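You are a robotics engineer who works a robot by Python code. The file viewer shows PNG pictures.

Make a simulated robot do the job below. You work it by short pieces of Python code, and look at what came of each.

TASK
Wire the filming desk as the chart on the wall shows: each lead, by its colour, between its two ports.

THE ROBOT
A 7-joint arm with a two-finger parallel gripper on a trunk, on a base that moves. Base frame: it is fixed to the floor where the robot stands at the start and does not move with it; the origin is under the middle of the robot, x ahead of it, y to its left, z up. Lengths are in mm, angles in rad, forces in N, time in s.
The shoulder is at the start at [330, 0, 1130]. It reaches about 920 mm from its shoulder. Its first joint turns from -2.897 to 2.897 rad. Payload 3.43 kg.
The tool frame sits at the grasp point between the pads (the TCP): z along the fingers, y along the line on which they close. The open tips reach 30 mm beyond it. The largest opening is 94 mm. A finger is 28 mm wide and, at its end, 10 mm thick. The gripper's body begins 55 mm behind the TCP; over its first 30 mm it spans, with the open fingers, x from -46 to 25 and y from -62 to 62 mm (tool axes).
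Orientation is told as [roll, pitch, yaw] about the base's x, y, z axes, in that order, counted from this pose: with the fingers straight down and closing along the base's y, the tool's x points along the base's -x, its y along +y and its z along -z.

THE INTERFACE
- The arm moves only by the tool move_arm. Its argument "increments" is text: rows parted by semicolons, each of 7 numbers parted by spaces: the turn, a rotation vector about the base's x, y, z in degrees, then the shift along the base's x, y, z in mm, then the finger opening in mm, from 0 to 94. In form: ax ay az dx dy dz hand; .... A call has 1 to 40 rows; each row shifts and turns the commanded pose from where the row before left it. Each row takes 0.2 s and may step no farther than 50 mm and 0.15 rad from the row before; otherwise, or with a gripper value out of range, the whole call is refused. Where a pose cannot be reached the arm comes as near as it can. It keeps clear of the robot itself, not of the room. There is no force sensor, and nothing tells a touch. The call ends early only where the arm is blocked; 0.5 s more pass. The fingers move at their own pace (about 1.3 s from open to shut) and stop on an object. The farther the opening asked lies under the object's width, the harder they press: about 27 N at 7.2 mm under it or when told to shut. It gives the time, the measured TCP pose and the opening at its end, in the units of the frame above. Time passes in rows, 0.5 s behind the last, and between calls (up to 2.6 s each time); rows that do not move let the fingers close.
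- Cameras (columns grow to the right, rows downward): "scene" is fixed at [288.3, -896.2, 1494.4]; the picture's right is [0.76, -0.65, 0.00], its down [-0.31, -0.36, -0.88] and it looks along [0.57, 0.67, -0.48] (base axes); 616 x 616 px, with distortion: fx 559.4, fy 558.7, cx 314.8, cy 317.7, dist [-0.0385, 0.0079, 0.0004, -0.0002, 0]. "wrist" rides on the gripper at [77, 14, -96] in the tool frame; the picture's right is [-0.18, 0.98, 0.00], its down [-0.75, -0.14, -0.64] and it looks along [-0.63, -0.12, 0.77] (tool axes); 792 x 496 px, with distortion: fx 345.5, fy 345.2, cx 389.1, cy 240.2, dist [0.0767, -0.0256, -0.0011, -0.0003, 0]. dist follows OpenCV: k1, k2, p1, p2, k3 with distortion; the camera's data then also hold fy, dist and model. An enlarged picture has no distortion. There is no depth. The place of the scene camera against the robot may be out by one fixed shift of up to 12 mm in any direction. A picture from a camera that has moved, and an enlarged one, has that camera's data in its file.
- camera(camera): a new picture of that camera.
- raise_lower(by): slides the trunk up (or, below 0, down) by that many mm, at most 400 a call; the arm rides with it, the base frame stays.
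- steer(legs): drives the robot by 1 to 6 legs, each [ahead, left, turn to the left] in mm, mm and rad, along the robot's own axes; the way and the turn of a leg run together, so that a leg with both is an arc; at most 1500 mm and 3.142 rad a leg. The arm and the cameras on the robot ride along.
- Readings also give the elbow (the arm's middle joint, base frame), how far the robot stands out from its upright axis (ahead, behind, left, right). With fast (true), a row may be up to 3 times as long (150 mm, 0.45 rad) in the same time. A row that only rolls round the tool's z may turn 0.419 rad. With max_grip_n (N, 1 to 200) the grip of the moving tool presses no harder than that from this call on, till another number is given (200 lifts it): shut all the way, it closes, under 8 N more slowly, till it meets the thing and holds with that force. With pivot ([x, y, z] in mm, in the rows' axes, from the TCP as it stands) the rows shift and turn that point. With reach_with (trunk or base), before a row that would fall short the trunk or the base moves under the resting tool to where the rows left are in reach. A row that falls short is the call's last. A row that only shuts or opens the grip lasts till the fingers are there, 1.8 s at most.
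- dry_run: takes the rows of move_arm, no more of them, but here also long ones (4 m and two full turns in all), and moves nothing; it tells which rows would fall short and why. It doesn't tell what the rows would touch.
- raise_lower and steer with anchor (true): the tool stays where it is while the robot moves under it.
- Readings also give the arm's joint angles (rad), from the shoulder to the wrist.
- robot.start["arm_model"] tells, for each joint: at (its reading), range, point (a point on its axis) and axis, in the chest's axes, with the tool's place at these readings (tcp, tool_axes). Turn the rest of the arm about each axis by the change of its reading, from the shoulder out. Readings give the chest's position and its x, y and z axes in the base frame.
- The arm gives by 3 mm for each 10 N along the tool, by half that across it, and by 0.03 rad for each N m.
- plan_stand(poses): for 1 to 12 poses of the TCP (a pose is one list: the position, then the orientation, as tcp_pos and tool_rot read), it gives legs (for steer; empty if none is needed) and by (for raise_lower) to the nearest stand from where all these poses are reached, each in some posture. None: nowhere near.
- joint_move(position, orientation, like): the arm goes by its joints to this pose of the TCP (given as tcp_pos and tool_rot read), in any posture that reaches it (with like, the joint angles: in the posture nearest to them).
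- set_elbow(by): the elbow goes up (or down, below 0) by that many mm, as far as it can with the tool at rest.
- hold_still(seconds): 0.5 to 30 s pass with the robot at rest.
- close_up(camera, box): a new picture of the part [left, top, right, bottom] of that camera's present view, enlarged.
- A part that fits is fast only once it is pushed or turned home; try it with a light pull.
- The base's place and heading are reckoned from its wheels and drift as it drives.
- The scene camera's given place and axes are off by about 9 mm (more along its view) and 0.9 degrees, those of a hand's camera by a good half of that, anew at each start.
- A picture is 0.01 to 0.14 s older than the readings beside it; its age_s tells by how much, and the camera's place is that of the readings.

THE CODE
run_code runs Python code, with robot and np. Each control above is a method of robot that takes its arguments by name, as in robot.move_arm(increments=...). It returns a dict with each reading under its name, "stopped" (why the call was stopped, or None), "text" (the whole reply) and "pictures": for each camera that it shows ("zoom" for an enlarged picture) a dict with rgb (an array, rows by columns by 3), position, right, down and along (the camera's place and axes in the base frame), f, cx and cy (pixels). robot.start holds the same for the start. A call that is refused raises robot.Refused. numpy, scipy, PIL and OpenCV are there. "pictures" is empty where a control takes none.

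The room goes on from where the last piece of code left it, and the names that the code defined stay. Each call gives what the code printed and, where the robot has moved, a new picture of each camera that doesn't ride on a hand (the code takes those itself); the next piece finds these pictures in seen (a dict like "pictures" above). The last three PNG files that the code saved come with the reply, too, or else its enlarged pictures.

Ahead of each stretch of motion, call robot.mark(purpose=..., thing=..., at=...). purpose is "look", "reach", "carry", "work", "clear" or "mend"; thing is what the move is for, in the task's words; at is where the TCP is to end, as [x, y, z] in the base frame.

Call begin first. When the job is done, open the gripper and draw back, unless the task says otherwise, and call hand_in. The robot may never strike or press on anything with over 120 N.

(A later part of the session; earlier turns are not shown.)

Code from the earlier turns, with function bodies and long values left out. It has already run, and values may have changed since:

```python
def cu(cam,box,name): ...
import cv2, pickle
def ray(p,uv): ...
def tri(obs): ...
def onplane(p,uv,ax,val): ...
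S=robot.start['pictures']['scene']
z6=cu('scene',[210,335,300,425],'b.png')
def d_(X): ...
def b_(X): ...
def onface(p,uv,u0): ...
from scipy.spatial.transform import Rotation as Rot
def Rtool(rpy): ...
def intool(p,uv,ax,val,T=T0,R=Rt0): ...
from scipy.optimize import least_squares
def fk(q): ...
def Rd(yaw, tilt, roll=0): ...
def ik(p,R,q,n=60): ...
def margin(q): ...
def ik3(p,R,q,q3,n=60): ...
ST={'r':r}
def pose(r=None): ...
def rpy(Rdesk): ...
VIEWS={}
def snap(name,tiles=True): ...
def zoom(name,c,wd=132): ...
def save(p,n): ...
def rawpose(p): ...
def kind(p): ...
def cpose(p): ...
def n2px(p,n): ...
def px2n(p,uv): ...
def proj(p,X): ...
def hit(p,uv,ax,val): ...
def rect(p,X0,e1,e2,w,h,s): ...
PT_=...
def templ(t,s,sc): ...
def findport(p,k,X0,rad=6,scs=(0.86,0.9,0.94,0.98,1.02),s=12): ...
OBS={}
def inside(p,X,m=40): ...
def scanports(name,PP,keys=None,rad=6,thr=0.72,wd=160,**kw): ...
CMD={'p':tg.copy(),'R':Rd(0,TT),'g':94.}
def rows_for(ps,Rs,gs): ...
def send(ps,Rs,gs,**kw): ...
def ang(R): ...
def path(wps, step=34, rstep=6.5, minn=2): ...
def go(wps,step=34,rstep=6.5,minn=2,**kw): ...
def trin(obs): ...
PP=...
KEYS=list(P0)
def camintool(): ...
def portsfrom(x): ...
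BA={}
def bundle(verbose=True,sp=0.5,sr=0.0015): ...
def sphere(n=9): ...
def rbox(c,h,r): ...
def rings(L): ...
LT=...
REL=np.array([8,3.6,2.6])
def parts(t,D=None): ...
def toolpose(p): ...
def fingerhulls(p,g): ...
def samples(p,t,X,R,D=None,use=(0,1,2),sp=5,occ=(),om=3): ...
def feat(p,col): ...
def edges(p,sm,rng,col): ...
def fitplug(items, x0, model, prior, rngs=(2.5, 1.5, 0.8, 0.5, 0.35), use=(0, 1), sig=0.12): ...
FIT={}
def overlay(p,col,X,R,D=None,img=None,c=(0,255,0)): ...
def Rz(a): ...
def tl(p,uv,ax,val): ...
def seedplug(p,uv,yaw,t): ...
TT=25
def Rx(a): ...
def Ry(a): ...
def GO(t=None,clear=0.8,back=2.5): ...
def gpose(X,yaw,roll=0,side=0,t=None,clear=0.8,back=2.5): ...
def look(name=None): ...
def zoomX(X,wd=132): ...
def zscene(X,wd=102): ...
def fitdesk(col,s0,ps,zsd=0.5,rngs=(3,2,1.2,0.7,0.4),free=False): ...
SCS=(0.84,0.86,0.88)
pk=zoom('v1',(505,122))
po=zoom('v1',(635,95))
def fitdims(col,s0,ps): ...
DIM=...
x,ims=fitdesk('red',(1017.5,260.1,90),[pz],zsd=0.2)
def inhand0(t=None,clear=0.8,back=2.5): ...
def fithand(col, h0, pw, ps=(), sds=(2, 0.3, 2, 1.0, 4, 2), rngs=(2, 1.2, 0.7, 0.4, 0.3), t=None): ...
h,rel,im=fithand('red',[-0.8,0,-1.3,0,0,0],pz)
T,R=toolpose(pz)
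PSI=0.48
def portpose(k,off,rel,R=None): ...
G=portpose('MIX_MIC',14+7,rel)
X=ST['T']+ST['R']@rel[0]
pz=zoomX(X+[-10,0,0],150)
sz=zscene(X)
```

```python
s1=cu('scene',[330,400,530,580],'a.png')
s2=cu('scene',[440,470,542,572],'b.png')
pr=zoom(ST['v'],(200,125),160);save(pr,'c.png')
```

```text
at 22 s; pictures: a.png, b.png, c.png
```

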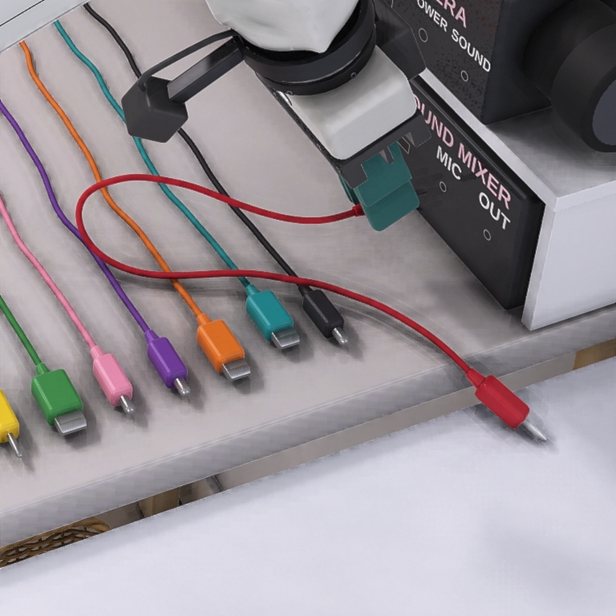

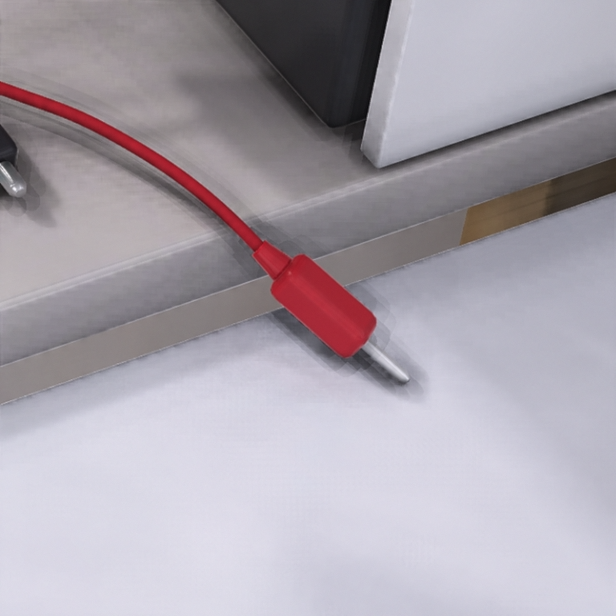

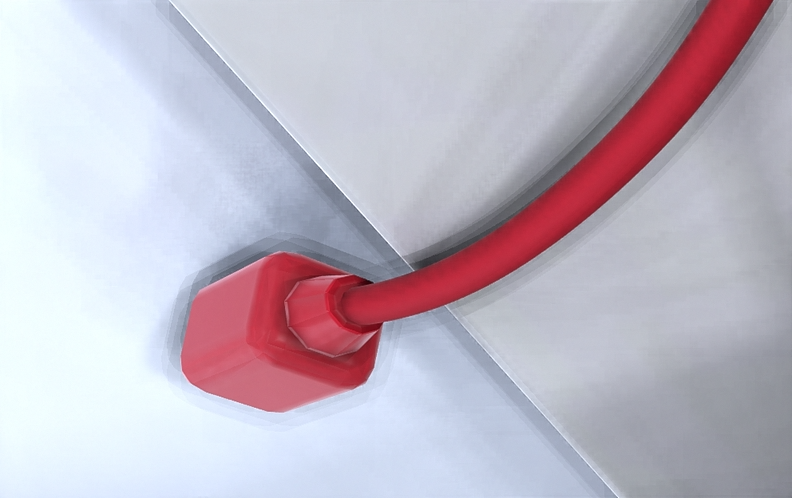

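```python
o=scanports(ST['v'],PP,keys=['MIX_POWER','HUB_E','HUB_D','HUB_C','MIC_OUT','MIX_OUT'],rad=3,scs=SCS,thr=0.8)
bundle()
h2,rel2,im=fithand('red',h,pz);save(im,'a.png')
def setpose(name):
    for p in [VIEWS[name]['full']]+VIEWS[name]['z']: p['pose']=BA['ps'][name]
def truetool(name):
    C,Rc=cpose(VIEWS[name]['full']);R=Rc@BA['Rt'].T;return C-R@BA['Ct'],R
setpose(ST['v']);T,R=truetool(ST['v']);print(T,ang(R))
Xp=T+R@rel2[0];Rp=R@rel2[1];print('plug',Xp-PP['MIX_MIC'],'tip',Xp+Rp@[14,0,0]-PP['MIX_MIC'],Rot.from_matrix(Rp).as_euler('ZYX',degrees=True))
def enh(p,X,half=16,s=24,draw=None):
    # view enlarged about X, contrast stretched
    c=proj(p,X);sc=p['f']/((X-cpose(p)[0])@cpose(p)[1][:,2]);k=s/sc;n=int(2*half*s)
    M=np.array([[k,0,n/2-k*c[0]],[0,k,n/2-k*c[1]]]);im=cv2.warpAffine(p['rgb'],M,(n,n),flags=cv2.INTER_CUBIC)
    im=(np.clip((im/255.-0.08)/0.45,0,1)**0.9*255).astype(np.uint8)
    q={'rgb':im,'f':p['f']*k,'cx':p['cx']*k+M[0,2],'cy':p['cy']*k+M[1,2],'pose':cpose(p),'position':p['position']}
    return q
q=enh(sz,PP['MIX_MIC']+[-11,0,0]);save(q,'b.png');save(overlay(q,'red',Xp,Rp),'c.png')
```

```text
v3 MIX_POWER 0.93 0.86 [ 0.   -0.41  0.06] 
v3 HUB_E 0.93 0.86 [ 0.   -0.45  0.05] 
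v3 HUB_D 0.93 0.86 [ 0.   -0.48  0.02] 
v3 HUB_C 0.87 0.86 [ 0.  -0.5  0. ] 
v3 MIX_OUT 0.15 0.84 [ 0.   -2.08  1.83] NO
cost 8.194980051229452 rms 0.14867414755313318 0.3407404992467608
face [1064.7866, -0.0084, 838.0525, 916.87, -0.0008] [0.6979, 0.0019, 0.6893, 0.6064, 0.0013] du {'CAM': np.float64(0.0), 'DRIVE': np.float64(-0.03), 'HUB': np.float64(0.06), 'LAMP': np.float64(0.05), 'MIC': np.float64(-0.08), 'MIX': np.float64(-0.06), 'MON': np.float64(0.04), 'REC': np.float64(0.02)}
wrist [4.7 3.9 4.7] [ 0.38 -0.05 -0.48] [0.26 0.4  0.52] Ct [ 69.93  17.72 -94.9 ]
scene [-2.98 -1.02  9.08] [-0.25 -1.06 -0.06]
finger [13.77 29.94  0.91]
A [0.01 0.02 0.07] [-0.03 -0.02  0.01]
B [ 0.16 -0.15 -0.09] [-0.01  0.02 -0.04]
C [-0.45 -0.47 -0.25] [ 0.    0.05 -0.02]
v1 [0.29 0.41 0.29] [ 0.02 -0.02 -0.  ]
v3 [-0.02  0.17 -0.02] [0.02 0.   0.01]
worst [(('B', 'LAMP_POWER'), array([0.3, 0.1])), (('S', 'MIX_POWER'), array([-0.3,  0.2])), (('S', 'HUB_A'), array([ 0.3, -0.3])), (('S', 'HUB_E'), array([ 0. , -0.3])), (('S', 'MIC_OUT'), array([0.1, 0.3]))]
hand red [ 2.35  0.15 -1.81  1.35 -2.72  2.88] sd [0.85 0.18 0.52 0.21 0.67 1.24] rms 0.42 40
[1016.36 -162.54  867.14] [ 0.53 25.04  0.08]
plug [-19.84   0.29  -0.8 ] tip [-5.87  0.75 -0.12] [ 1.88 -2.76  2.95]
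at 22 s; pictures: a.png, b.png, c.png
```

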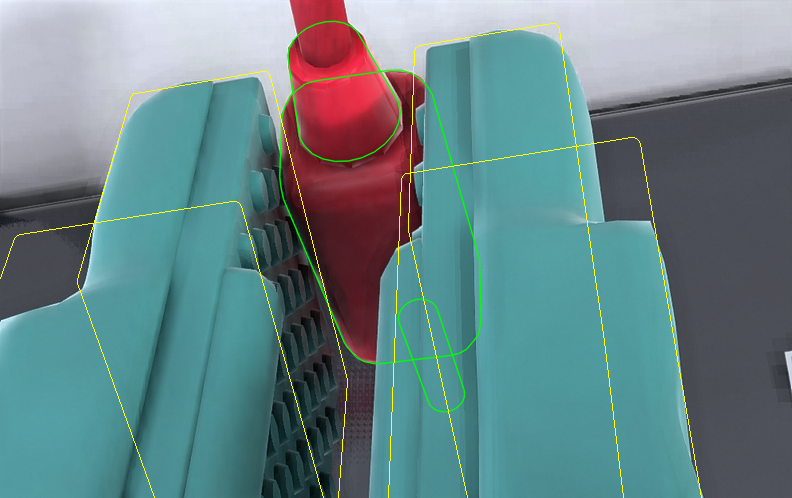

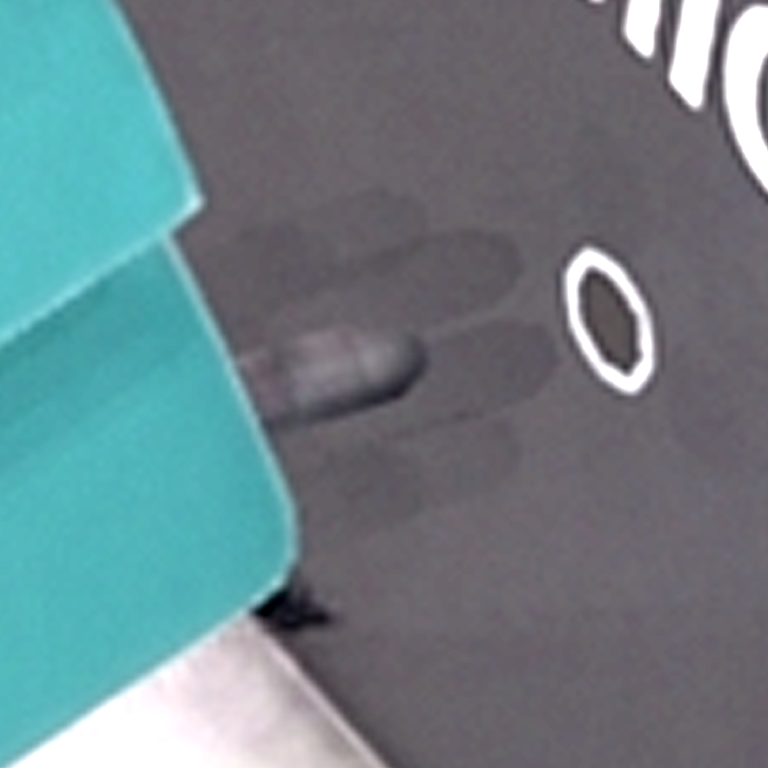

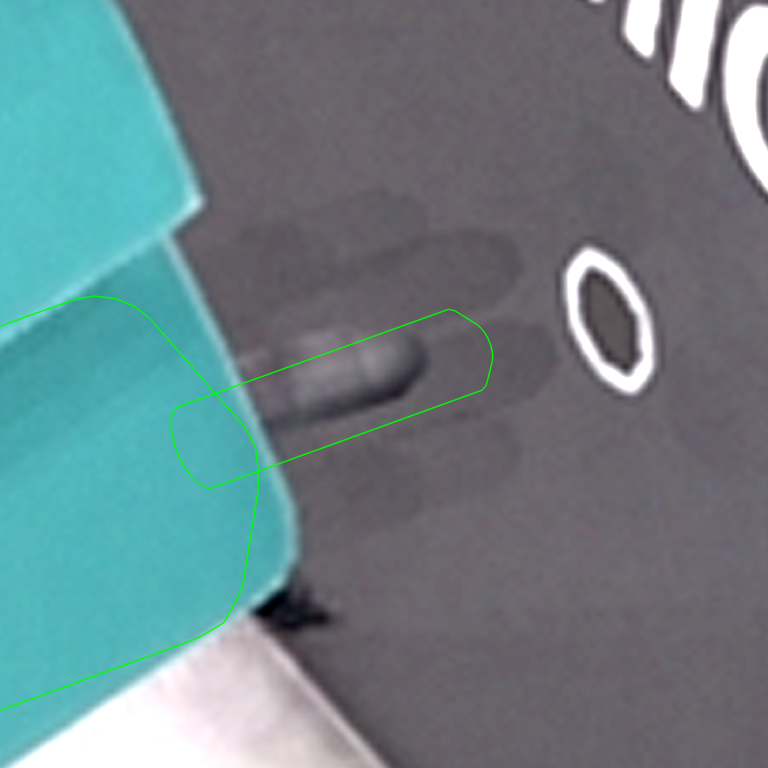

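```python
def parts(t,D=None):
    L,Wd,H,r,pl,pw,ph=DIM[t] if D is None else D
    body=rbox((-L/2,0,0),(L/2,Wd/2,H/2),r)
    if t in 'jb':
        c=1.6;pin=rings([(0,pw),(pl-c,pw),(pl-c*0.5,pw-c*0.14),(pl-c*0.14,pw-c*0.5),(pl,pw-c)])
    else: pin=rbox((pl/2,0,0),(pl/2,pw,ph),0.3)
    return [body,pin,rings([(-L,REL[1]),(-L-REL[0],REL[2])])]
def fhulls(p,g,T,R):
    H=[]
    for s in(-1,1):
        for c,h,r in [((0,s*(g/2+5.6),10),(13.8,4.9,20),0.8),((0,s*(g/2+7.6),-21),(14.3,7.4,23),0.8)]:
            H.append(cv2.convexHull(proj(p,T+rbox(c,h,r)@R.T).astype(np.float32)))
    if kind(p)=='scene': H.append(cv2.convexHull(proj(p,T+rbox((0,0,-78),(25,46.5,22),0.5)@R.T).astype(np.float32)))
    else: H.append(cv2.convexHull(proj(p,T+rbox((0,0,-62),(25.5,30,6),0.5)@R.T).astype(np.float32)))
    return H
def tooloff(p):
    C,Rc=cpose(p);R=Rc@BA['Rt'].T;return C-R@BA['Ct'],R
def fingerhulls(p,g): return fhulls(p,g,*tooloff(p))
def enh(p,X,half=16,s=24,lo=0.08,hi=0.53):
    c=proj(p,X);sc=p['f']/((X-cpose(p)[0])@cpose(p)[1][:,2]);k=s/sc;n=int(2*half*s)
    M=np.array([[k,0,n/2-k*c[0]],[0,k,n/2-k*c[1]]]);im=cv2.warpAffine(p['rgb'],M,(n,n),flags=cv2.INTER_CUBIC)
    im=(np.clip((im/255.-lo)/(hi-lo),0,1)**0.9*255).astype(np.uint8)
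    return {'rgb':im,'f':p['f']*k,'cx':p['cx']*k+M[0,2],'cy':p['cy']*k+M[1,2],'pose':cpose(p),'position':p['position']}
def fithand(col,h0,pw,ps=None,sds=(1,0.2,0.7,0.4,1.5,1.0),rngs=(1.2,0.8,0.5,0.35),t=None,tip=None,xs=None):
    o,Rn=inhand0(t);T,R=tooloff(pw);g=ST['r']['gripper_width']
    def rel(x): return o+Rn@x[:3],Rn@Rz(x[3])@Ry(x[4])@Rx(x[5])
    def model(x,key):
        a,B=rel(x);return T+R@a,R@B,None
    h0=np.array(h0,float)
    def prior(x):
        r=(x-h0)/np.array(sds)
        if tip is not None:
            X,B,_=model(x,0);q,uv,loc=tip;r=np.r_[r,(proj(q,X+B@np.array(loc,float))-uv)/2.0]
        return r
    it=[(p,col,0,fhulls(p,g,T,R)) for p in [pw]+([ps] if ps is not None else [])]
    x=fitplug(it,h0 if xs is None else xs,model,prior,rngs,use=(0,1,2));print('hand',col,x,'sd',FIT['sd'],'rms %.2f'%FIT['rms'],FIT['n'])
    im=overlay(pw,col,*model(x,0))
    for hh in it[0][3]: cv2.polylines(im,[hh.astype(np.int32)],True,(255,255,0),1)
    return x,rel(x),im
h2,rel2,im=fithand('red',[-0.6,0,-0.8,0,0,0],pz,enh(sz,Xp+[-8,0,0],40,5));save(im,'a.png')
Xp=T+R@rel2[0];Rp=R@rel2[1];print('plug',Xp-PP['MIX_MIC'],'tip',Xp+Rp@[14,0,0]-PP['MIX_MIC'],Rot.from_matrix(Rp).as_euler('ZYX',degrees=True))
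q=enh(sz,Xp+[-8,0,0],32,14);im=overlay(q,'red',Xp,Rp)
for hh in fhulls(q,10.7,T,R): cv2.polylines(im,[hh.astype(np.int32)],True,(255,255,0),1)
save(im,'b.png')
```

```text
hand red [-0.65  0.44 -0.35  0.69 -0.01  0.14] sd [0.07 0.04 0.05 0.09 0.13 0.81] rms 0.70 96
plug [-22.85   0.55   0.66] tip [-8.85  0.85  0.67] [ 1.22 -0.04  0.22]
at 22 s; pictures: a.png, b.png
```

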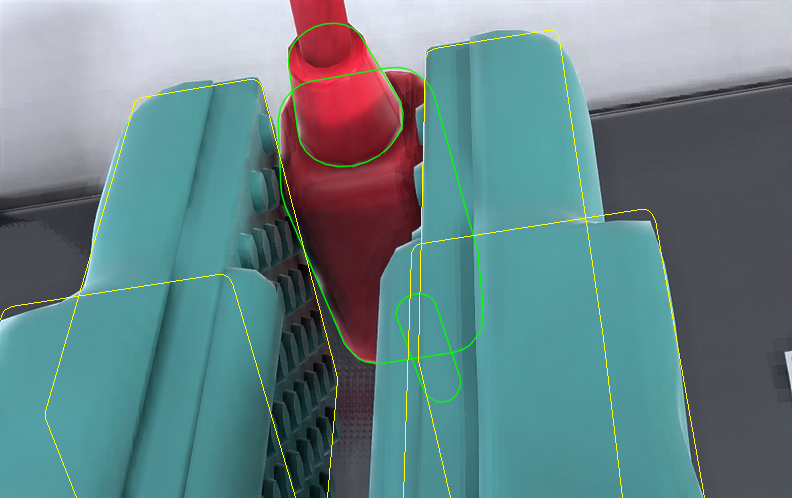

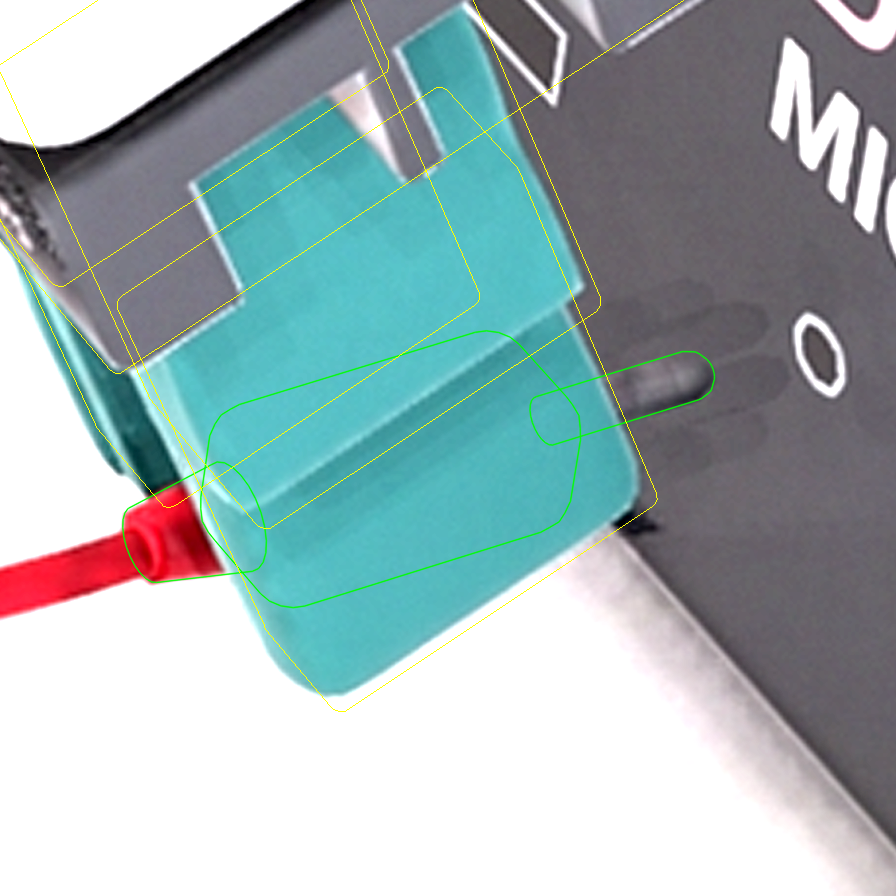

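```python
HOLD={'col':'red','rel':rel2,'h':h2,'port':'MIX_MIC'}
def plugnow():
    T,R=tooloff(VIEWS[ST['v']]['full']);a,B=HOLD['rel'];return T+R@a,R@B
def report():
    X,B=plugnow();P=PP[HOLD['port']];pl=DIM[LT[HOLD['col']]][4];Q=Rz(PSI).T
    e0=Q@(X-P);e1=Q@(X+B@[pl,0,0]-P);an=Rot.from_matrix(Q@B).as_euler('ZYX',degrees=True)
    print('plug front',e0,'tip',e1,'yaw,pitch,roll',an);return e0,e1,an
e0,e1,an=report()
n_=Rz(PSI)@[1,0,0]
c0=CMD['p'].copy();cor=Rz(PSI)@[0,-0.7,-0.67]
robot.mark(purpose='work',thing='red lead into MIXER MIC',at=list(b_(c0+cor+n_*24)))
send([c0+cor+n_*d for d in (3,6,9,12,14)],[CMD['R']]*5,[0]*5)
def check(keys=None,wd=150,fit=True):
    look();name=ST['v'];k=HOLD['port']
    keys=keys or sorted([q for q in KEYS if q!=k and abs(PP[q][1]-PP[k][1])<170],key=lambda q:np.linalg.norm(PP[q]-PP[k]))
    T,R=tooloff(VIEWS[name]['full']);oc=fhulls(VIEWS[name]['full'],ST['r']['gripper_width'],T,R)
    keys=[q for q in keys if q not in DONE and not any(cv2.pointPolygonTest(o,tuple(map(float,proj(VIEWS[name]['full'],PP[q]))),True)>-6 for o in oc)]
    return name,keys
DONE=set()
name,keys=check();o=scanports(name,PP,keys=keys,rad=3,scs=SCS,thr=0.8)
def pnp(name,sp=0.5,sr=0.0012):
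    ks=[k for v,k in OBS if v==name];p=VIEWS[name]['full'];p.pop('pose',None);C,Rc=cpose(p)
    def f(x):
        Y=(np.array([PP[k] for k in ks]).reshape(-1,3)-C-x[:3])@(Rot.from_rotvec(x[3:]).as_matrix()@Rc)
        return np.r_[((Y[:,:2]/Y[:,2:]-np.array([OBS[(name,k)] for k in ks]).reshape(-1,2))/0.0003).ravel(),x[:3]/sp,x[3:]/sr]
    s=least_squares(f,np.zeros(6),x_scale='jac',loss='soft_l1',f_scale=2);x=s.x
    for q in [p]+VIEWS[name]['z']: q['pose']=(C+x[:3],Rot.from_rotvec(x[3:]).as_matrix()@Rc)
    print('pnp',len(ks),x[:3],np.degrees(x[3:]),'res %.2f'%np.abs(s.fun).max())
X,B=plugnow();pz=zoomX(X+[-10,0,0],150);sz=zscene(X);pnp(name)
h3,rel3,im=fithand('red',HOLD['h'],pz,enh(sz,X+[-8,0,0],40,5));save(im,'a.png');HOLD['rel']=rel3
report();X,B=plugnow();q=enh(sz,X+[-5,0,0],32,12);save(np.hstack([q['rgb'],overlay(q,'red',X,B)]),'b.png')
```

```text
plug front [-22.84   0.74   0.66] tip [-8.84  0.92  0.67] yaw,pitch,roll [ 0.74 -0.04  0.22]
t 23.3 stopped None tcp [1029.45 -164.07  866.8 ] err [-0.78 -0.76 -0.12] [ 0.16 -0.04  0.14] w 10.7 q [ 1.1   1.07 -1.62  1.51  0.88 -1.1   0.48] el [ 604. -218. 1082.] ch 1259.2
v4 tool [1030.08 -163.47  867.46] err [-0.15 -0.16  0.54] [ 0.07 -0.02  0.06]
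v4 MIX_POWER 0.93 0.86 [ 0.   -0.25  1.23] 
v4 HUB_E 0.93 0.86 [ 0.   -0.49  1.19] 
v4 HUB_D 0.92 0.86 [ 0.   -0.68  1.19] 
pnp 3 [-0.56  0.1  -0.73] [0.02 0.04 0.01] res 1.47
hand red [-0.39  0.41 -0.52  0.64 -0.07  0.75] sd [0.07 0.04 0.05 0.1  0.14 0.74] rms 0.64 95
plug front [-9.52 -0.19 -0.05] tip [ 4.48 -0.01 -0.04] yaw,pitch,roll [ 0.72 -0.01  0.83]
at 23 s; pictures: scene, a.png, b.png
```

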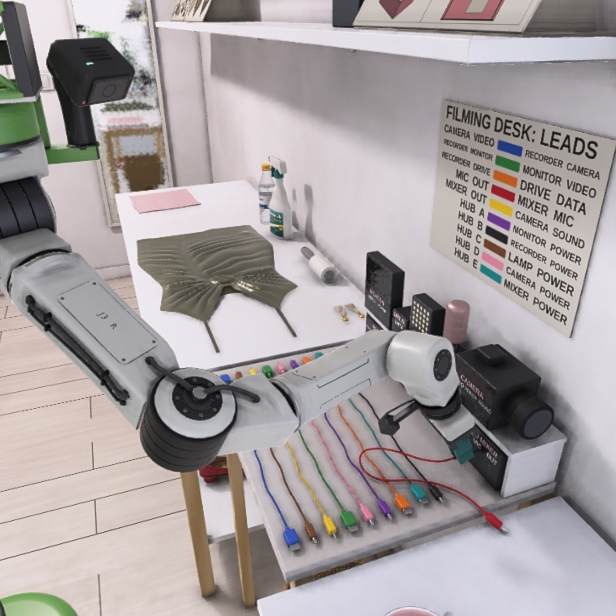

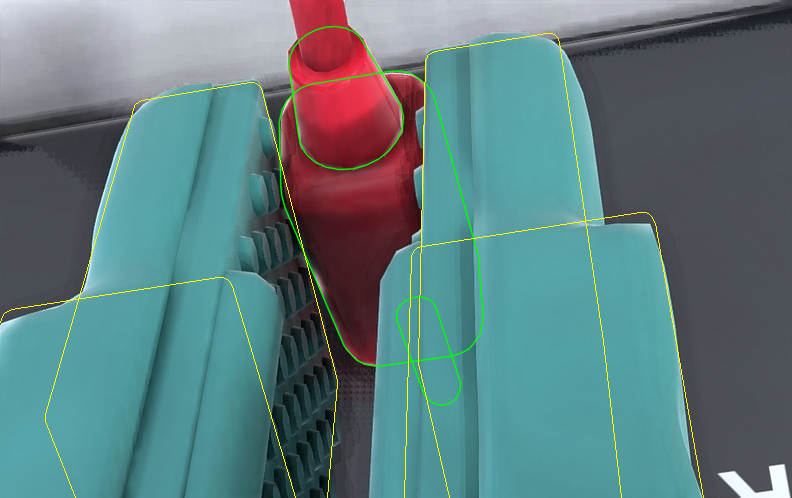

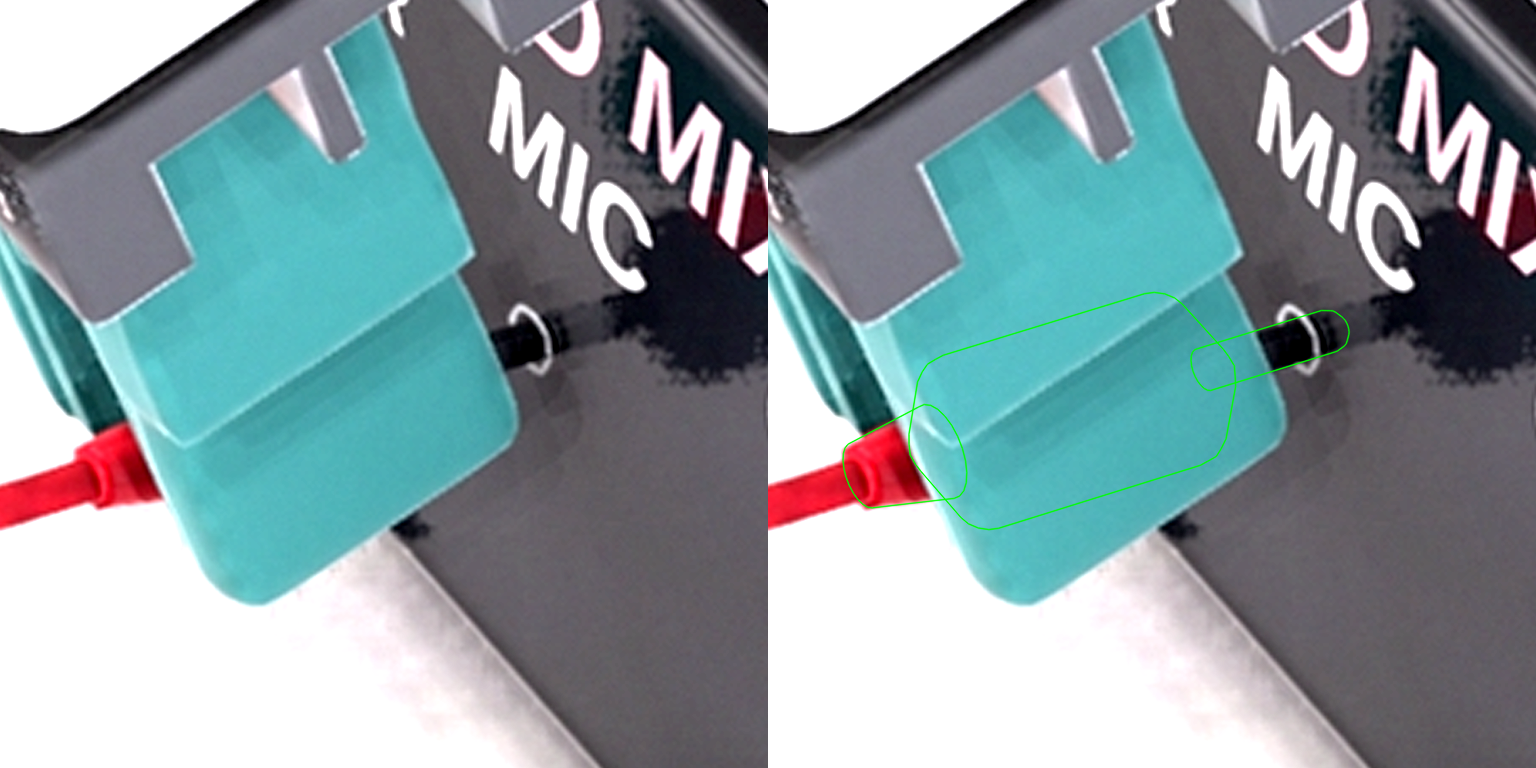

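```python
def push(ds,cor=(0,0,0),g=0):
    c0=CMD['p']+Rz(PSI)@np.array(cor,float)
    return send([c0+n_*d for d in ds],[CMD['R']]*len(ds),[g]*len(ds))
def measure(fit=True,keys=None,sds=(1,0.2,0.7,0.4,1.5,1.0),scene=True,out=('a.png','b.png')):
    name,keys=check(keys);o=scanports(name,PP,keys=keys,rad=3,scs=SCS,thr=0.8)
    X,B=plugnow();pz=zoomX(X+[-10,0,0],150);pnp(name);sz=zscene(X);col=HOLD['col'];ST['pz']=pz;ST['sz']=sz
    if fit:
        h,rel,im=fithand(col,HOLD['h'],pz,enh(sz,X+[-8,0,0],40,5) if scene else None,sds=sds,t=HOLD.get('t'));HOLD['rel']=rel;HOLD['hl']=h
    X,B=plugnow();im=overlay(pz,col,X,B)
    q=enh(sz,X+[-8,0,0],31,8);save(np.hstack([im[:496,150:650],q['rgb'],overlay(q,col,X,B)]),out[1]);save(VIEWS[name]['full'],out[0])
    return report()
push([3,6,9,11,12])
e=measure()
```

```text
t 24.6 stopped None tcp [1039.41 -163.75  866.6 ] err [-2.83 -0.53 -0.32] [ 0.21  0.31 -0.01] w 10.7 q [ 1.07  1.08 -1.6   1.46  0.9  -1.1   0.47] el [ 615. -214. 1084.] ch 1259.2
v5 tool [1039.04 -163.93  866.65] err [-3.19 -0.72 -0.27] [ 0.   -0.43  0.15]
v5 MIX_POWER 0.93 0.86 [ 0.   -0.82 -0.15] 
v5 HUB_E 0.93 0.86 [ 0.   -0.88 -0.14] 
v5 HUB_D 0.91 0.86 [ 0.   -0.95 -0.13] 
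pnp 3 [-0.11  0.69  0.2 ] [ 0.01 -0.01  0.03] res 1.39
hand red [-0.24  0.34 -0.56  0.35 -0.16  0.56] sd [0.08 0.05 0.09 0.13 0.19 0.71] rms 0.59 94
plug front [-0.09 -0.13 -0.05] tip [13.91 -0.03 -0.11] yaw,pitch,roll [0.39 0.26 0.73]
at 25 s; pictures: scene, b.png, a.png
```

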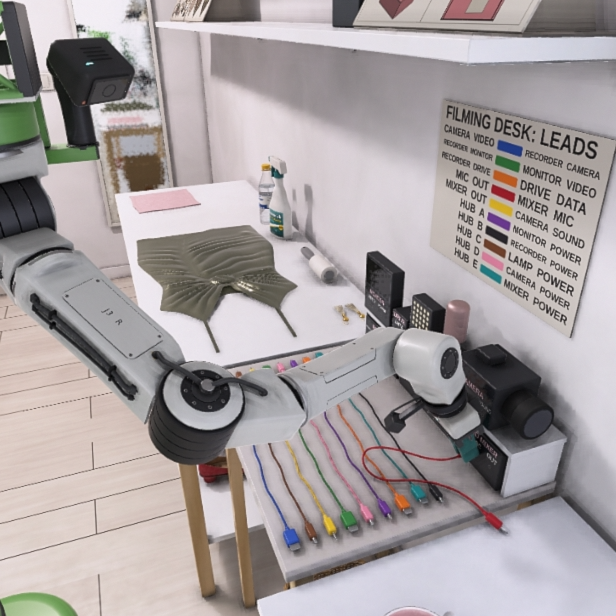

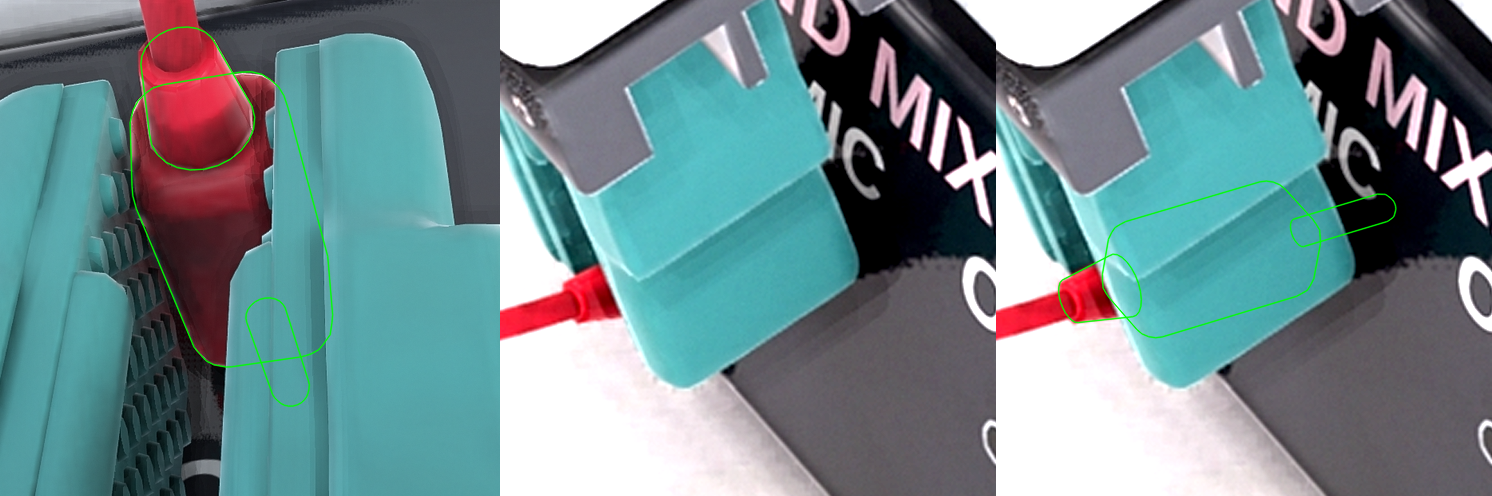

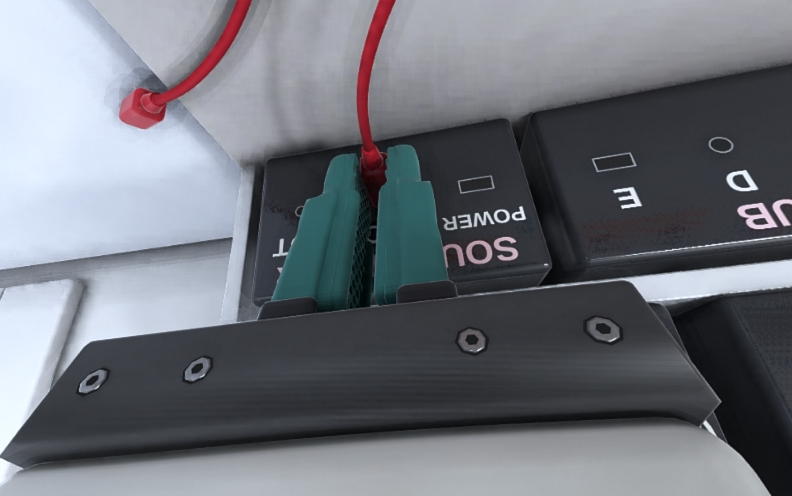

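```python
push([-2.5,-4.5])
e=measure()
```

```text
t 25.2 stopped None tcp [1039.28 -163.69  866.3 ] err [ 1.55 -0.43 -0.62] [ 0.1  -0.09 -0.05] w 10.7 q [ 1.07  1.08 -1.6   1.47  0.89 -1.1   0.47] el [ 615. -212. 1086.] ch 1259.0
v6 tool [1040.55 -163.8   866.37] err [ 2.82 -0.55 -0.55] [0.06 0.05 0.13]
v6 MIX_POWER 0.93 0.86 [ 0.   -0.97  0.87] 
v6 HUB_E 0.93 0.86 [ 0.   -1.61  0.88] 
v6 HUB_D 0.91 0.84 [ 0.   -2.04  0.9 ] 
pnp 3 [-1.34  0.59  0.07] [0.02 0.02 0.05] res 2.69
hand red [-0.68  0.54 -0.09  0.76 -0.48  1.02] sd [0.07 0.05 0.09 0.12 0.19 0.74] rms 0.58 95
plug front [-0.05  0.14  0.17] tip [13.95  0.35  0.3 ] yaw,pitch,roll [ 0.86 -0.51  1.17]
at 25 s; pictures: scene, b.png, a.png
```

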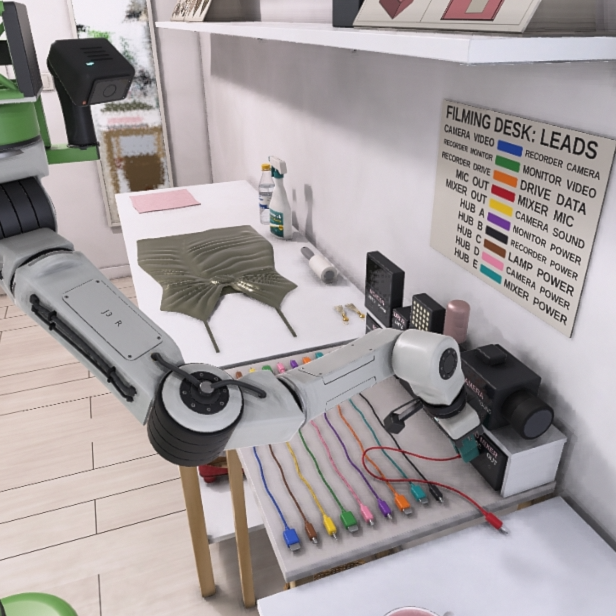

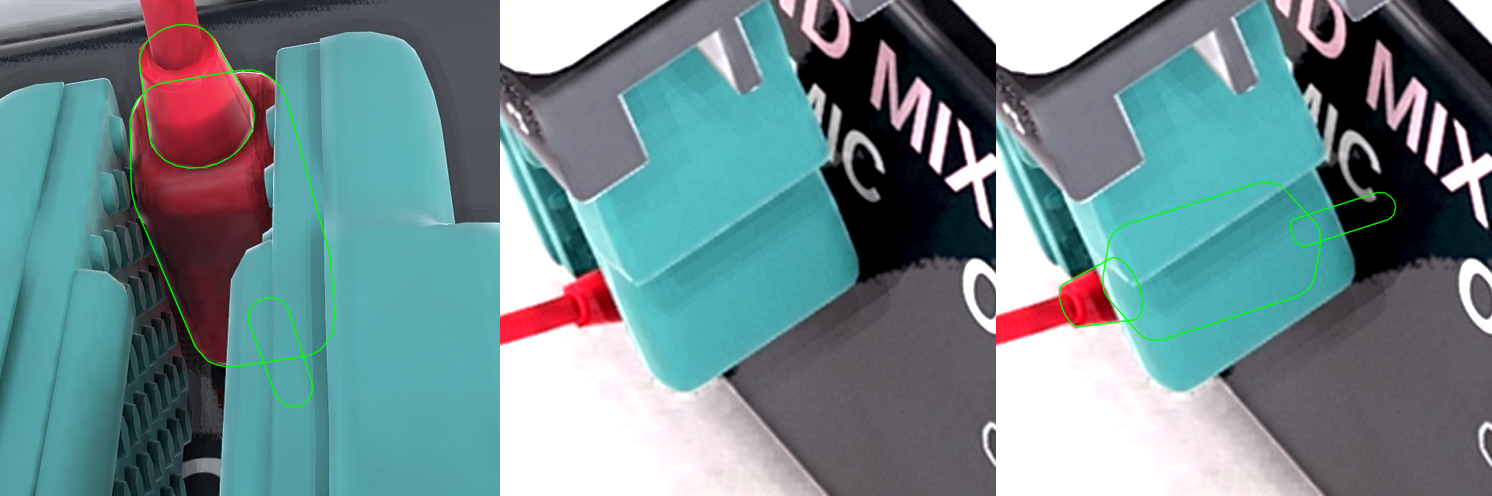

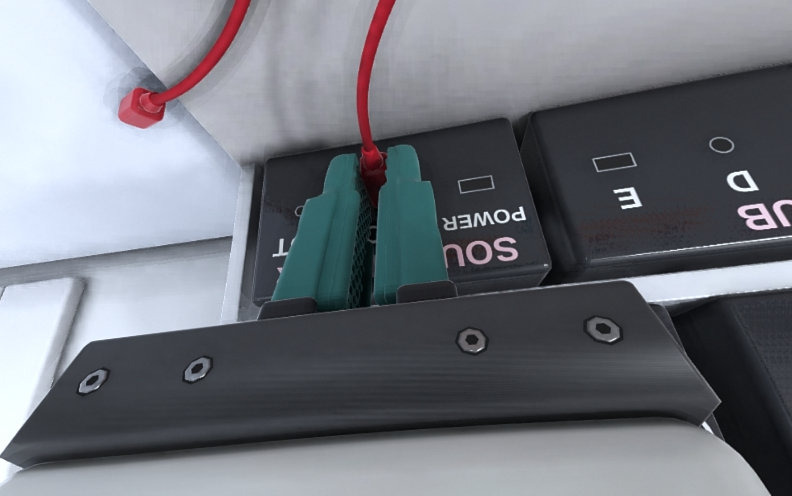

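```python
DONE.add('MIX_MIC')
pr=zoom(ST['v'],(150,105),132);pr['pose']=cpose(VIEWS[ST['v']]['full'])
s2=cu('scene',[440,470,542,572],'c.png')
def peek(p,n):
    save(p,n)
save(pr,'a.png')
import shutil,os
print(shutil.which('gcc'),shutil.which('cc'),os.cpu_count())
try:
    import numba;print('numba')
except Exception as ex: print(ex)
```

```text
None None 2
No module named 'numba'
at 25 s; pictures: c.png, a.png
```

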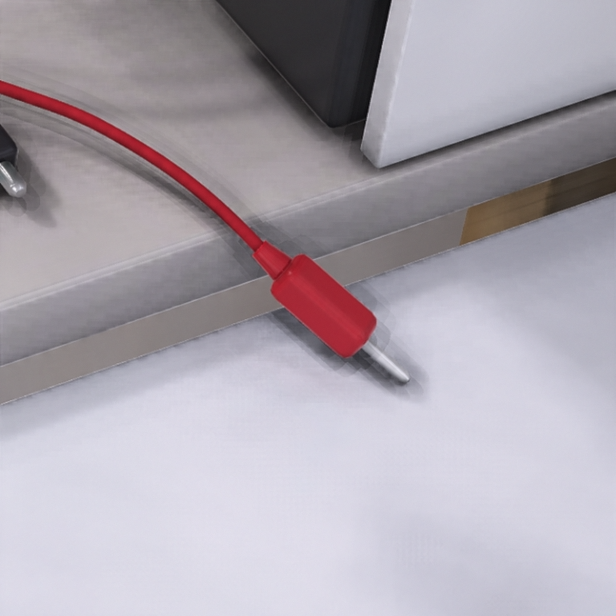

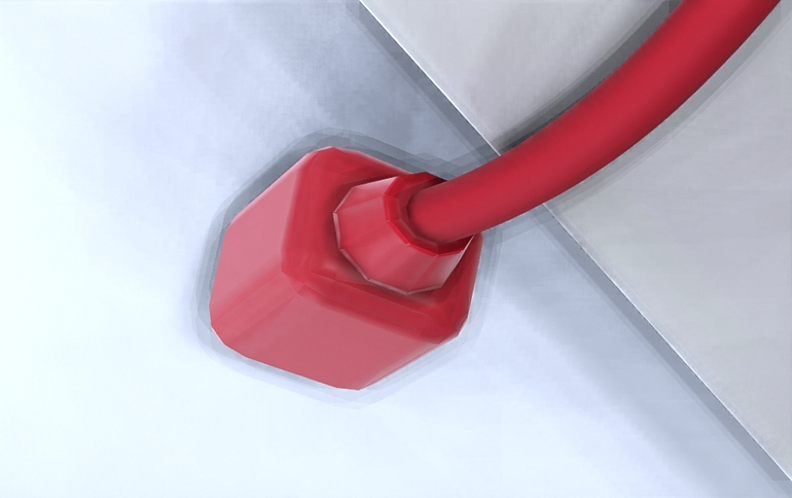

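```python
def Rp_(y,p,r): return Rz(y)@Ry(p)@Rx(r)
def fitfree(col,x0,ps,sds=(10,10,10,20,20,30),rngs=(2.5,1.5,0.9,0.5,0.35),use=(0,2)):
    x0=np.array(x0,float);model=lambda x,key:(x[:3],Rp_(*x[3:]),None);prior=lambda x:(x-x0)/np.array(sds)
    it=[(p,col,0,fingerhulls(p,ST['r']['gripper_width']) if kind(p)=='wrist' and p.get('cur',True) else ()) for p in ps]
    x=fitplug(it,x0,model,prior,rngs,use=use);print('fit',col,x,'sd',FIT['sd'],'rms %.2f'%FIT['rms'],FIT['n'])
    return x,[overlay(p,col,*model(x,0)) for p in ps]
Xr,res=trin([(pr,px2n(pr,(435,210))),(s2,px2n(s2,(262,250)))]);print(Xr,res)
Xc,res=trin([(pr,px2n(pr,(338,272))),(s2,px2n(s2,(324,306)))]);print(Xc,res)
d=(Xc-Xr)/np.linalg.norm(Xc-Xr);yw=np.degrees(np.arctan2(d[1],d[0]));pt=-np.degrees(np.arcsin(d[2]));print(yw,pt)
for ro in(-30,0,30):
    x,ims=fitfree('red',np.r_[Xc+13*d,yw,pt,ro],[pr,s2])
save(ims[0],'a.png');save(ims[1],'b.png')
print('tip',x[:3]+Rp_(*x[3:])@[14,0,0])
print('desk edge',hit(pr,(360,0),2,799.6),hit(pr,(792,480),2,799.6))
print('table edge',[hit(s2,(0,404),2,z) for z in(760,770,780)],[hit(s2,(616,200),2,z) for z in(760,770,780)])
print('table corner',trin([(S,px2n(S,(258,600))),(VIEWS['s1']['full'],px2n(VIEWS['s1']['full'],(506,77)))]))
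print('left table corner',hit(S,(211,372),2,799.6),[hit(z6,(300,192),2,z) for z in (800,810,820)])
```

```text
[1029.48 -249.91  798.03] [0.07 0.07]
[1038.23 -266.6   791.15] [0.01 0.01]
-62.32690915177407 20.06990753548848
fit red [1044.39 -276.58  786.42  -59.74   21.71   -8.41] sd [0.03 0.03 0.03 0.1  0.12 0.48] rms 0.83 222
fit red [1044.39 -276.58  786.42  -59.73   21.72   -8.43] sd [0.03 0.03 0.03 0.1  0.12 0.49] rms 0.83 222
fit red [1044.38 -276.58  786.42  -59.79   21.75   -7.13] sd [0.03 0.03 0.04 0.11 0.13 0.49] rms 0.86 221
tip [1050.92 -287.82  781.23]
desk edge [1012.81 -241.41  799.6 ] [1058.6  -240.87  799.6 ]
table edge [array([ 958.38, -242.34,  760.  ]), array([ 953.07, -249.16,  770.  ]), array([ 947.75, -255.98,  780.  ])] [array([1159.85, -243.26,  760.  ]), array([1151.77, -250.06,  770.  ]), array([1143.7 , -256.87,  780.  ])]
table corner (array([ 655.83, -260.11,  779.58]), array([2.82, 2.82]))
left table corner [702.85 290.01 799.6 ] [array([799.32, 290.18, 800.  ]), array([796.  , 275.26, 810.  ]), array([792.68, 260.34, 820.  ])]
at 25 s; pictures: a.png, b.png
```

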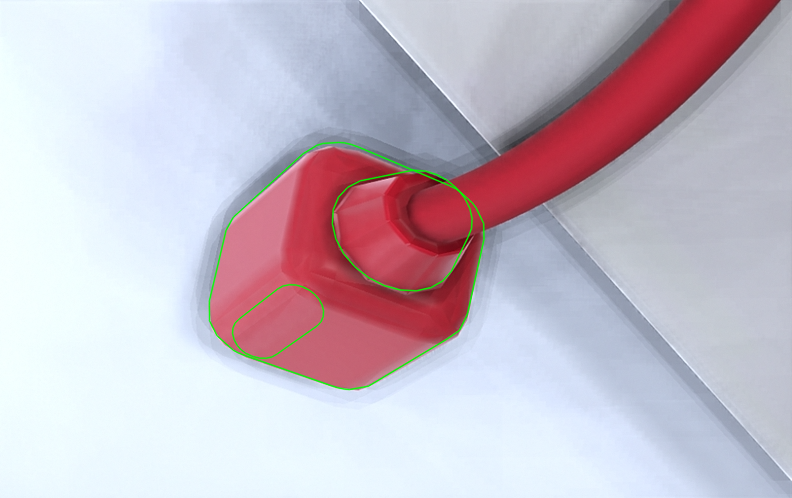

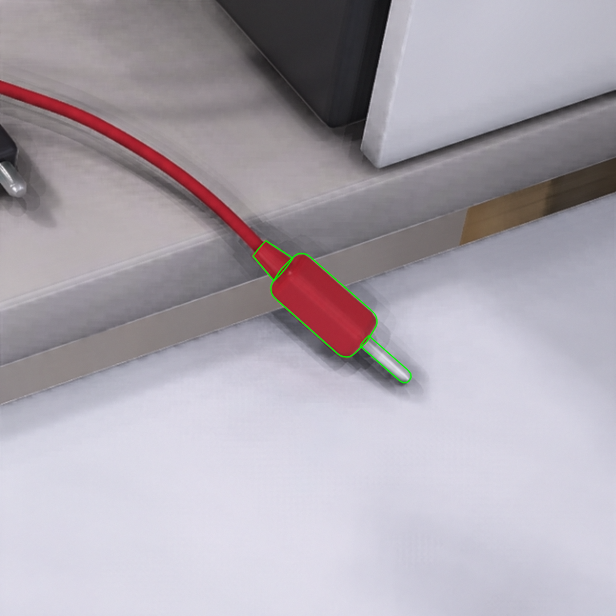

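```python
e1=cu('scene',[470,380,580,510],'a.png')
fA=VIEWS['A']['full']
im=cv2.resize(fA['rgb'][160:330,290:460],None,fx=4,fy=4,interpolation=cv2.INTER_CUBIC);save(im,'b.png')
e2=cu('scene',[330,230,440,370],'c.png')
```

```text
at 25 s; pictures: a.png, b.png, c.png
```

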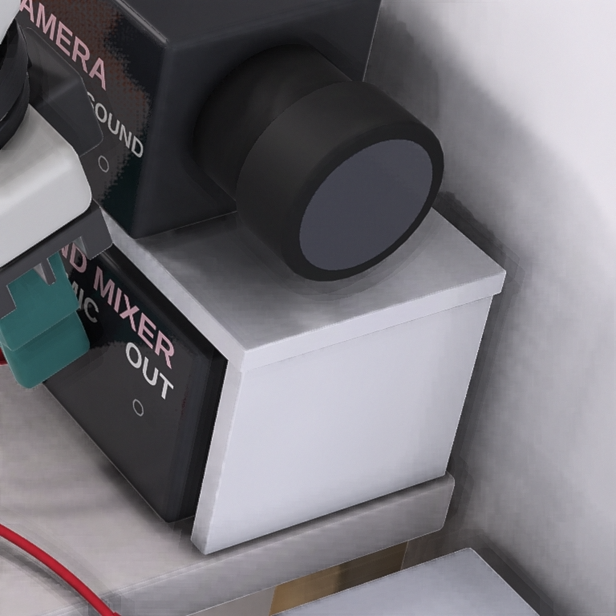

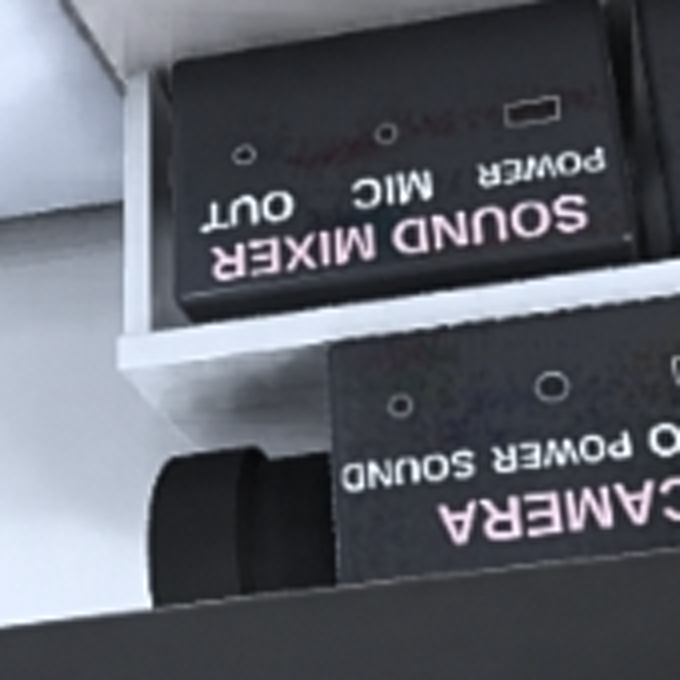

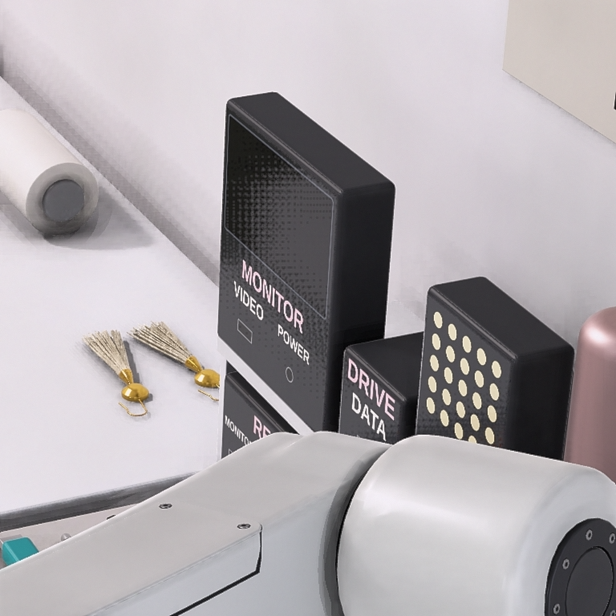

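```python
A_=lambda x,y:px2n(fA,(290+(x+0.5)/4-0.5,160+(y+0.5)/4-0.5))
print('board corner',trin([(e1,px2n(e1,(244,355))),(fA,A_(117,368))]),'foot',trin([(e1,px2n(e1,(205,554))),(fA,A_(123,80))]))
print('lens face centre',[hit(e1,(366,205),1,v) for v in(-235,-240,-245)],'lens front edge',hit(e1,(300,245),1,-240), 'wrist lens',hit(fA,(290+150/4,160+540/4),0,1085))
print('monitor',hit(e2,(228,100),0,1063),hit(e2,(343,188),0,1063.5),'lamp',hit(e2,(430,288),0,1064),'camera',hit(e1,(165,40),0,1066.5))
f1=VIEWS['v1']['full'];fC=VIEWS['C']['full']
print('left table earring',trin([(e2,px2n(e2,(135,392))),(f1,px2n(f1,(356,268)))]))
def boxpts(c,h,sp=6):
    ax=[np.linspace(c[i]-h[i],c[i]+h[i],max(2,int(2*h[i]/sp)+2)) for i in range(3)]
    G=np.stack(np.meshgrid(*ax,indexing='ij'),-1).reshape(-1,3);m=(np.abs(np.abs(G-c)-h)<1e-6).any(1);return G[m]
def cyl(r,z0,z1): return np.array([(r*np.cos(a),r*np.sin(a),z) for a in np.linspace(0,6.283,28) for z in np.linspace(z0,z1,6)])
BODY={'rail':boxpts(np.array([0,0,-78.]),np.array([25,46.5,23])),'motor':boxpts(np.array([-35,0,-76.]),np.array([11,20,21])),'flange':cyl(39,-100,-135),'wrist':cyl(48,-135,-250),'cam':boxpts(np.array([82,17,-106.]),np.array([20,18,18]))}
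def handpts(g):
    d=dict(BODY)
    d['tip']=np.vstack([boxpts(np.array([0,s*(g/2+5),16.]),np.array([14,5,14]),4) for s in(-1,1)])
    d['fing']=np.vstack([boxpts(np.array([0,s*(g/2+7.7),-26.]),np.array([15.5,7.7,29]),5) for s in(-1,1)]);return d
FO_=np.array([1064.8,40,0]);QF=Rz(PSI)
ENV={'desk':((-365,-281,700),(130,250,799.6)),'tableR':((-410,-900,700),(140,-297,779.6)),'tableL':((-420,262,700),(140,900,812)),'rack':((0,-279,799),(130,250,886)),
'monitor':((0,135,880),(40,238,1036)),'drive':((0,55,880),(70,115,958)),'lamp':((0,-28,880),(50,44,1020)),'mic':((0,-98,880),(60,-42,1035)),'camera':((0,-232,880),(110,-108,984)),'lens':((18,-285,895),(88,-230,968)),'wall':((130,-900,0),(400,900,2000))}
def clearance(T,R,g,skip=()):
    env=dict(ENV)
    for k in DONE:
        if k in skip: continue
        c=QF.T@(PP[k]-FO_);hw=DIM[PT_[k]][1]/2;env[k]=(c+[-26,-hw,-6],c+[0,hw,6]);env[k+'_r']=(c+[-33.5,-3.5,-3.5],c+[-26,3.5,3.5])
    out=[]
    for n,P in handpts(g).items():
        Q=(T+P@R.T-FO_)@QF
        for m,(lo,hi) in env.items():
            d=np.maximum(np.array(lo)-Q,Q-np.array(hi));dd=np.linalg.norm(np.maximum(d,0),axis=1)+np.minimum(d.max(1),0);out.append((round(float(dd.min()),1),n,m))
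    return sorted(out)
def pathclear(ps,Rs,gs,skip=(),n=5):
    best={}
    seq=[(CMD['p'],CMD['R'],CMD['g'])]+list(zip(ps,Rs,gs))
    for i,(p,R,g) in enumerate(seq):
        for d,a,b in clearance(p,R,max(g,11),skip)[:8]:
            if (a,b) not in best or d<best[(a,b)][0]: best[(a,b)]=(d,i)
    o=sorted([(d,a,b,i) for (a,b),(d,i) in best.items()])[:n];print('clear',o,'of',len(ps));return o
XR=x.copy()
def ggen(x,dyaw=0,roll=None,side=0,t=25,clear=0.8,back=2.5):
    B=Rp_(x[3]+dyaw,x[4],x[5] if roll is None else roll);c=x[:3]+Rp_(*x[3:])@[-13,0,0]
    return c+B@(GO(t,clear,back)+[13,side,0]),B@Rd(0,t)
for dy,ro,sd,g in [(0,-8,0,22),(-6,8,-1,23),(-6,14,-1,24),(-10,12,-1,25),(0,14,-2,23)]:
    T,R=ggen(XR,dy,ro,sd,clear=-1.5);print(dy,ro,sd,T,ang(R),clearance(T,R,g)[:4])
```

```text
board corner (array([1071.34, -240.18,  893.88]), array([0.22, 0.22])) foot (array([1073.55, -239.72,  802.06]), array([0.08, 0.08]))
lens face centre [array([1113.92, -235.  ,  939.52]), array([1108.54, -240.  ,  944.97]), array([1103.16, -245.  ,  950.43])] lens front edge [1084.8  -240.    935.62] wrist lens [1085.   -235.1   938.37]
monitor [1063.    279.08 1030.54] [1063.5   157.71 1033.89] lamp [1064.     76.59 1021.12] camera [1066.5  -183.26  982.37]
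left table earring (array([1060.99,  380.46,  814.19]), array([0.28, 0.28]))
0 -8 0 [1039.16 -260.54  820.29] [-56.81   3.05  -7.43] [(-12.2, 'rail', 'rack'), (-10.5, 'wrist', 'lens'), (-8.3, 'rail', 'lens'), (-1.9, 'flange', 'lens')]
-6 8 -1 [1032.32 -263.95  820.17] [-68.77   3.05   7.43] [(2.1, 'tip', 'desk'), (2.5, 'rail', 'rack'), (7.3, 'tip', 'tableR'), (14.4, 'fing', 'rack')]
-6 14 -1 [1029.84 -264.81  819.6 ] [-71.07   2.65  12.98] [(2.6, 'tip', 'desk'), (5.2, 'tip', 'tableR'), (10.7, 'rail', 'rack'), (15.9, 'tip', 'rack')]
-10 12 -1 [1030.8  -264.01  819.81] [-74.3    2.81  11.13] [(3.3, 'tip', 'desk'), (5.9, 'tip', 'tableR'), (7.0, 'rail', 'rack'), (13.7, 'fing', 'rack')]
0 14 -2 [1028.87 -266.11  819.37] [-65.07   2.65  12.98] [(1.8, 'tip', 'desk'), (5.1, 'tip', 'tableR'), (13.3, 'rail', 'rack'), (18.9, 'tip', 'rack')]
at 25 s; pictures: none, as the robot has not moved
```

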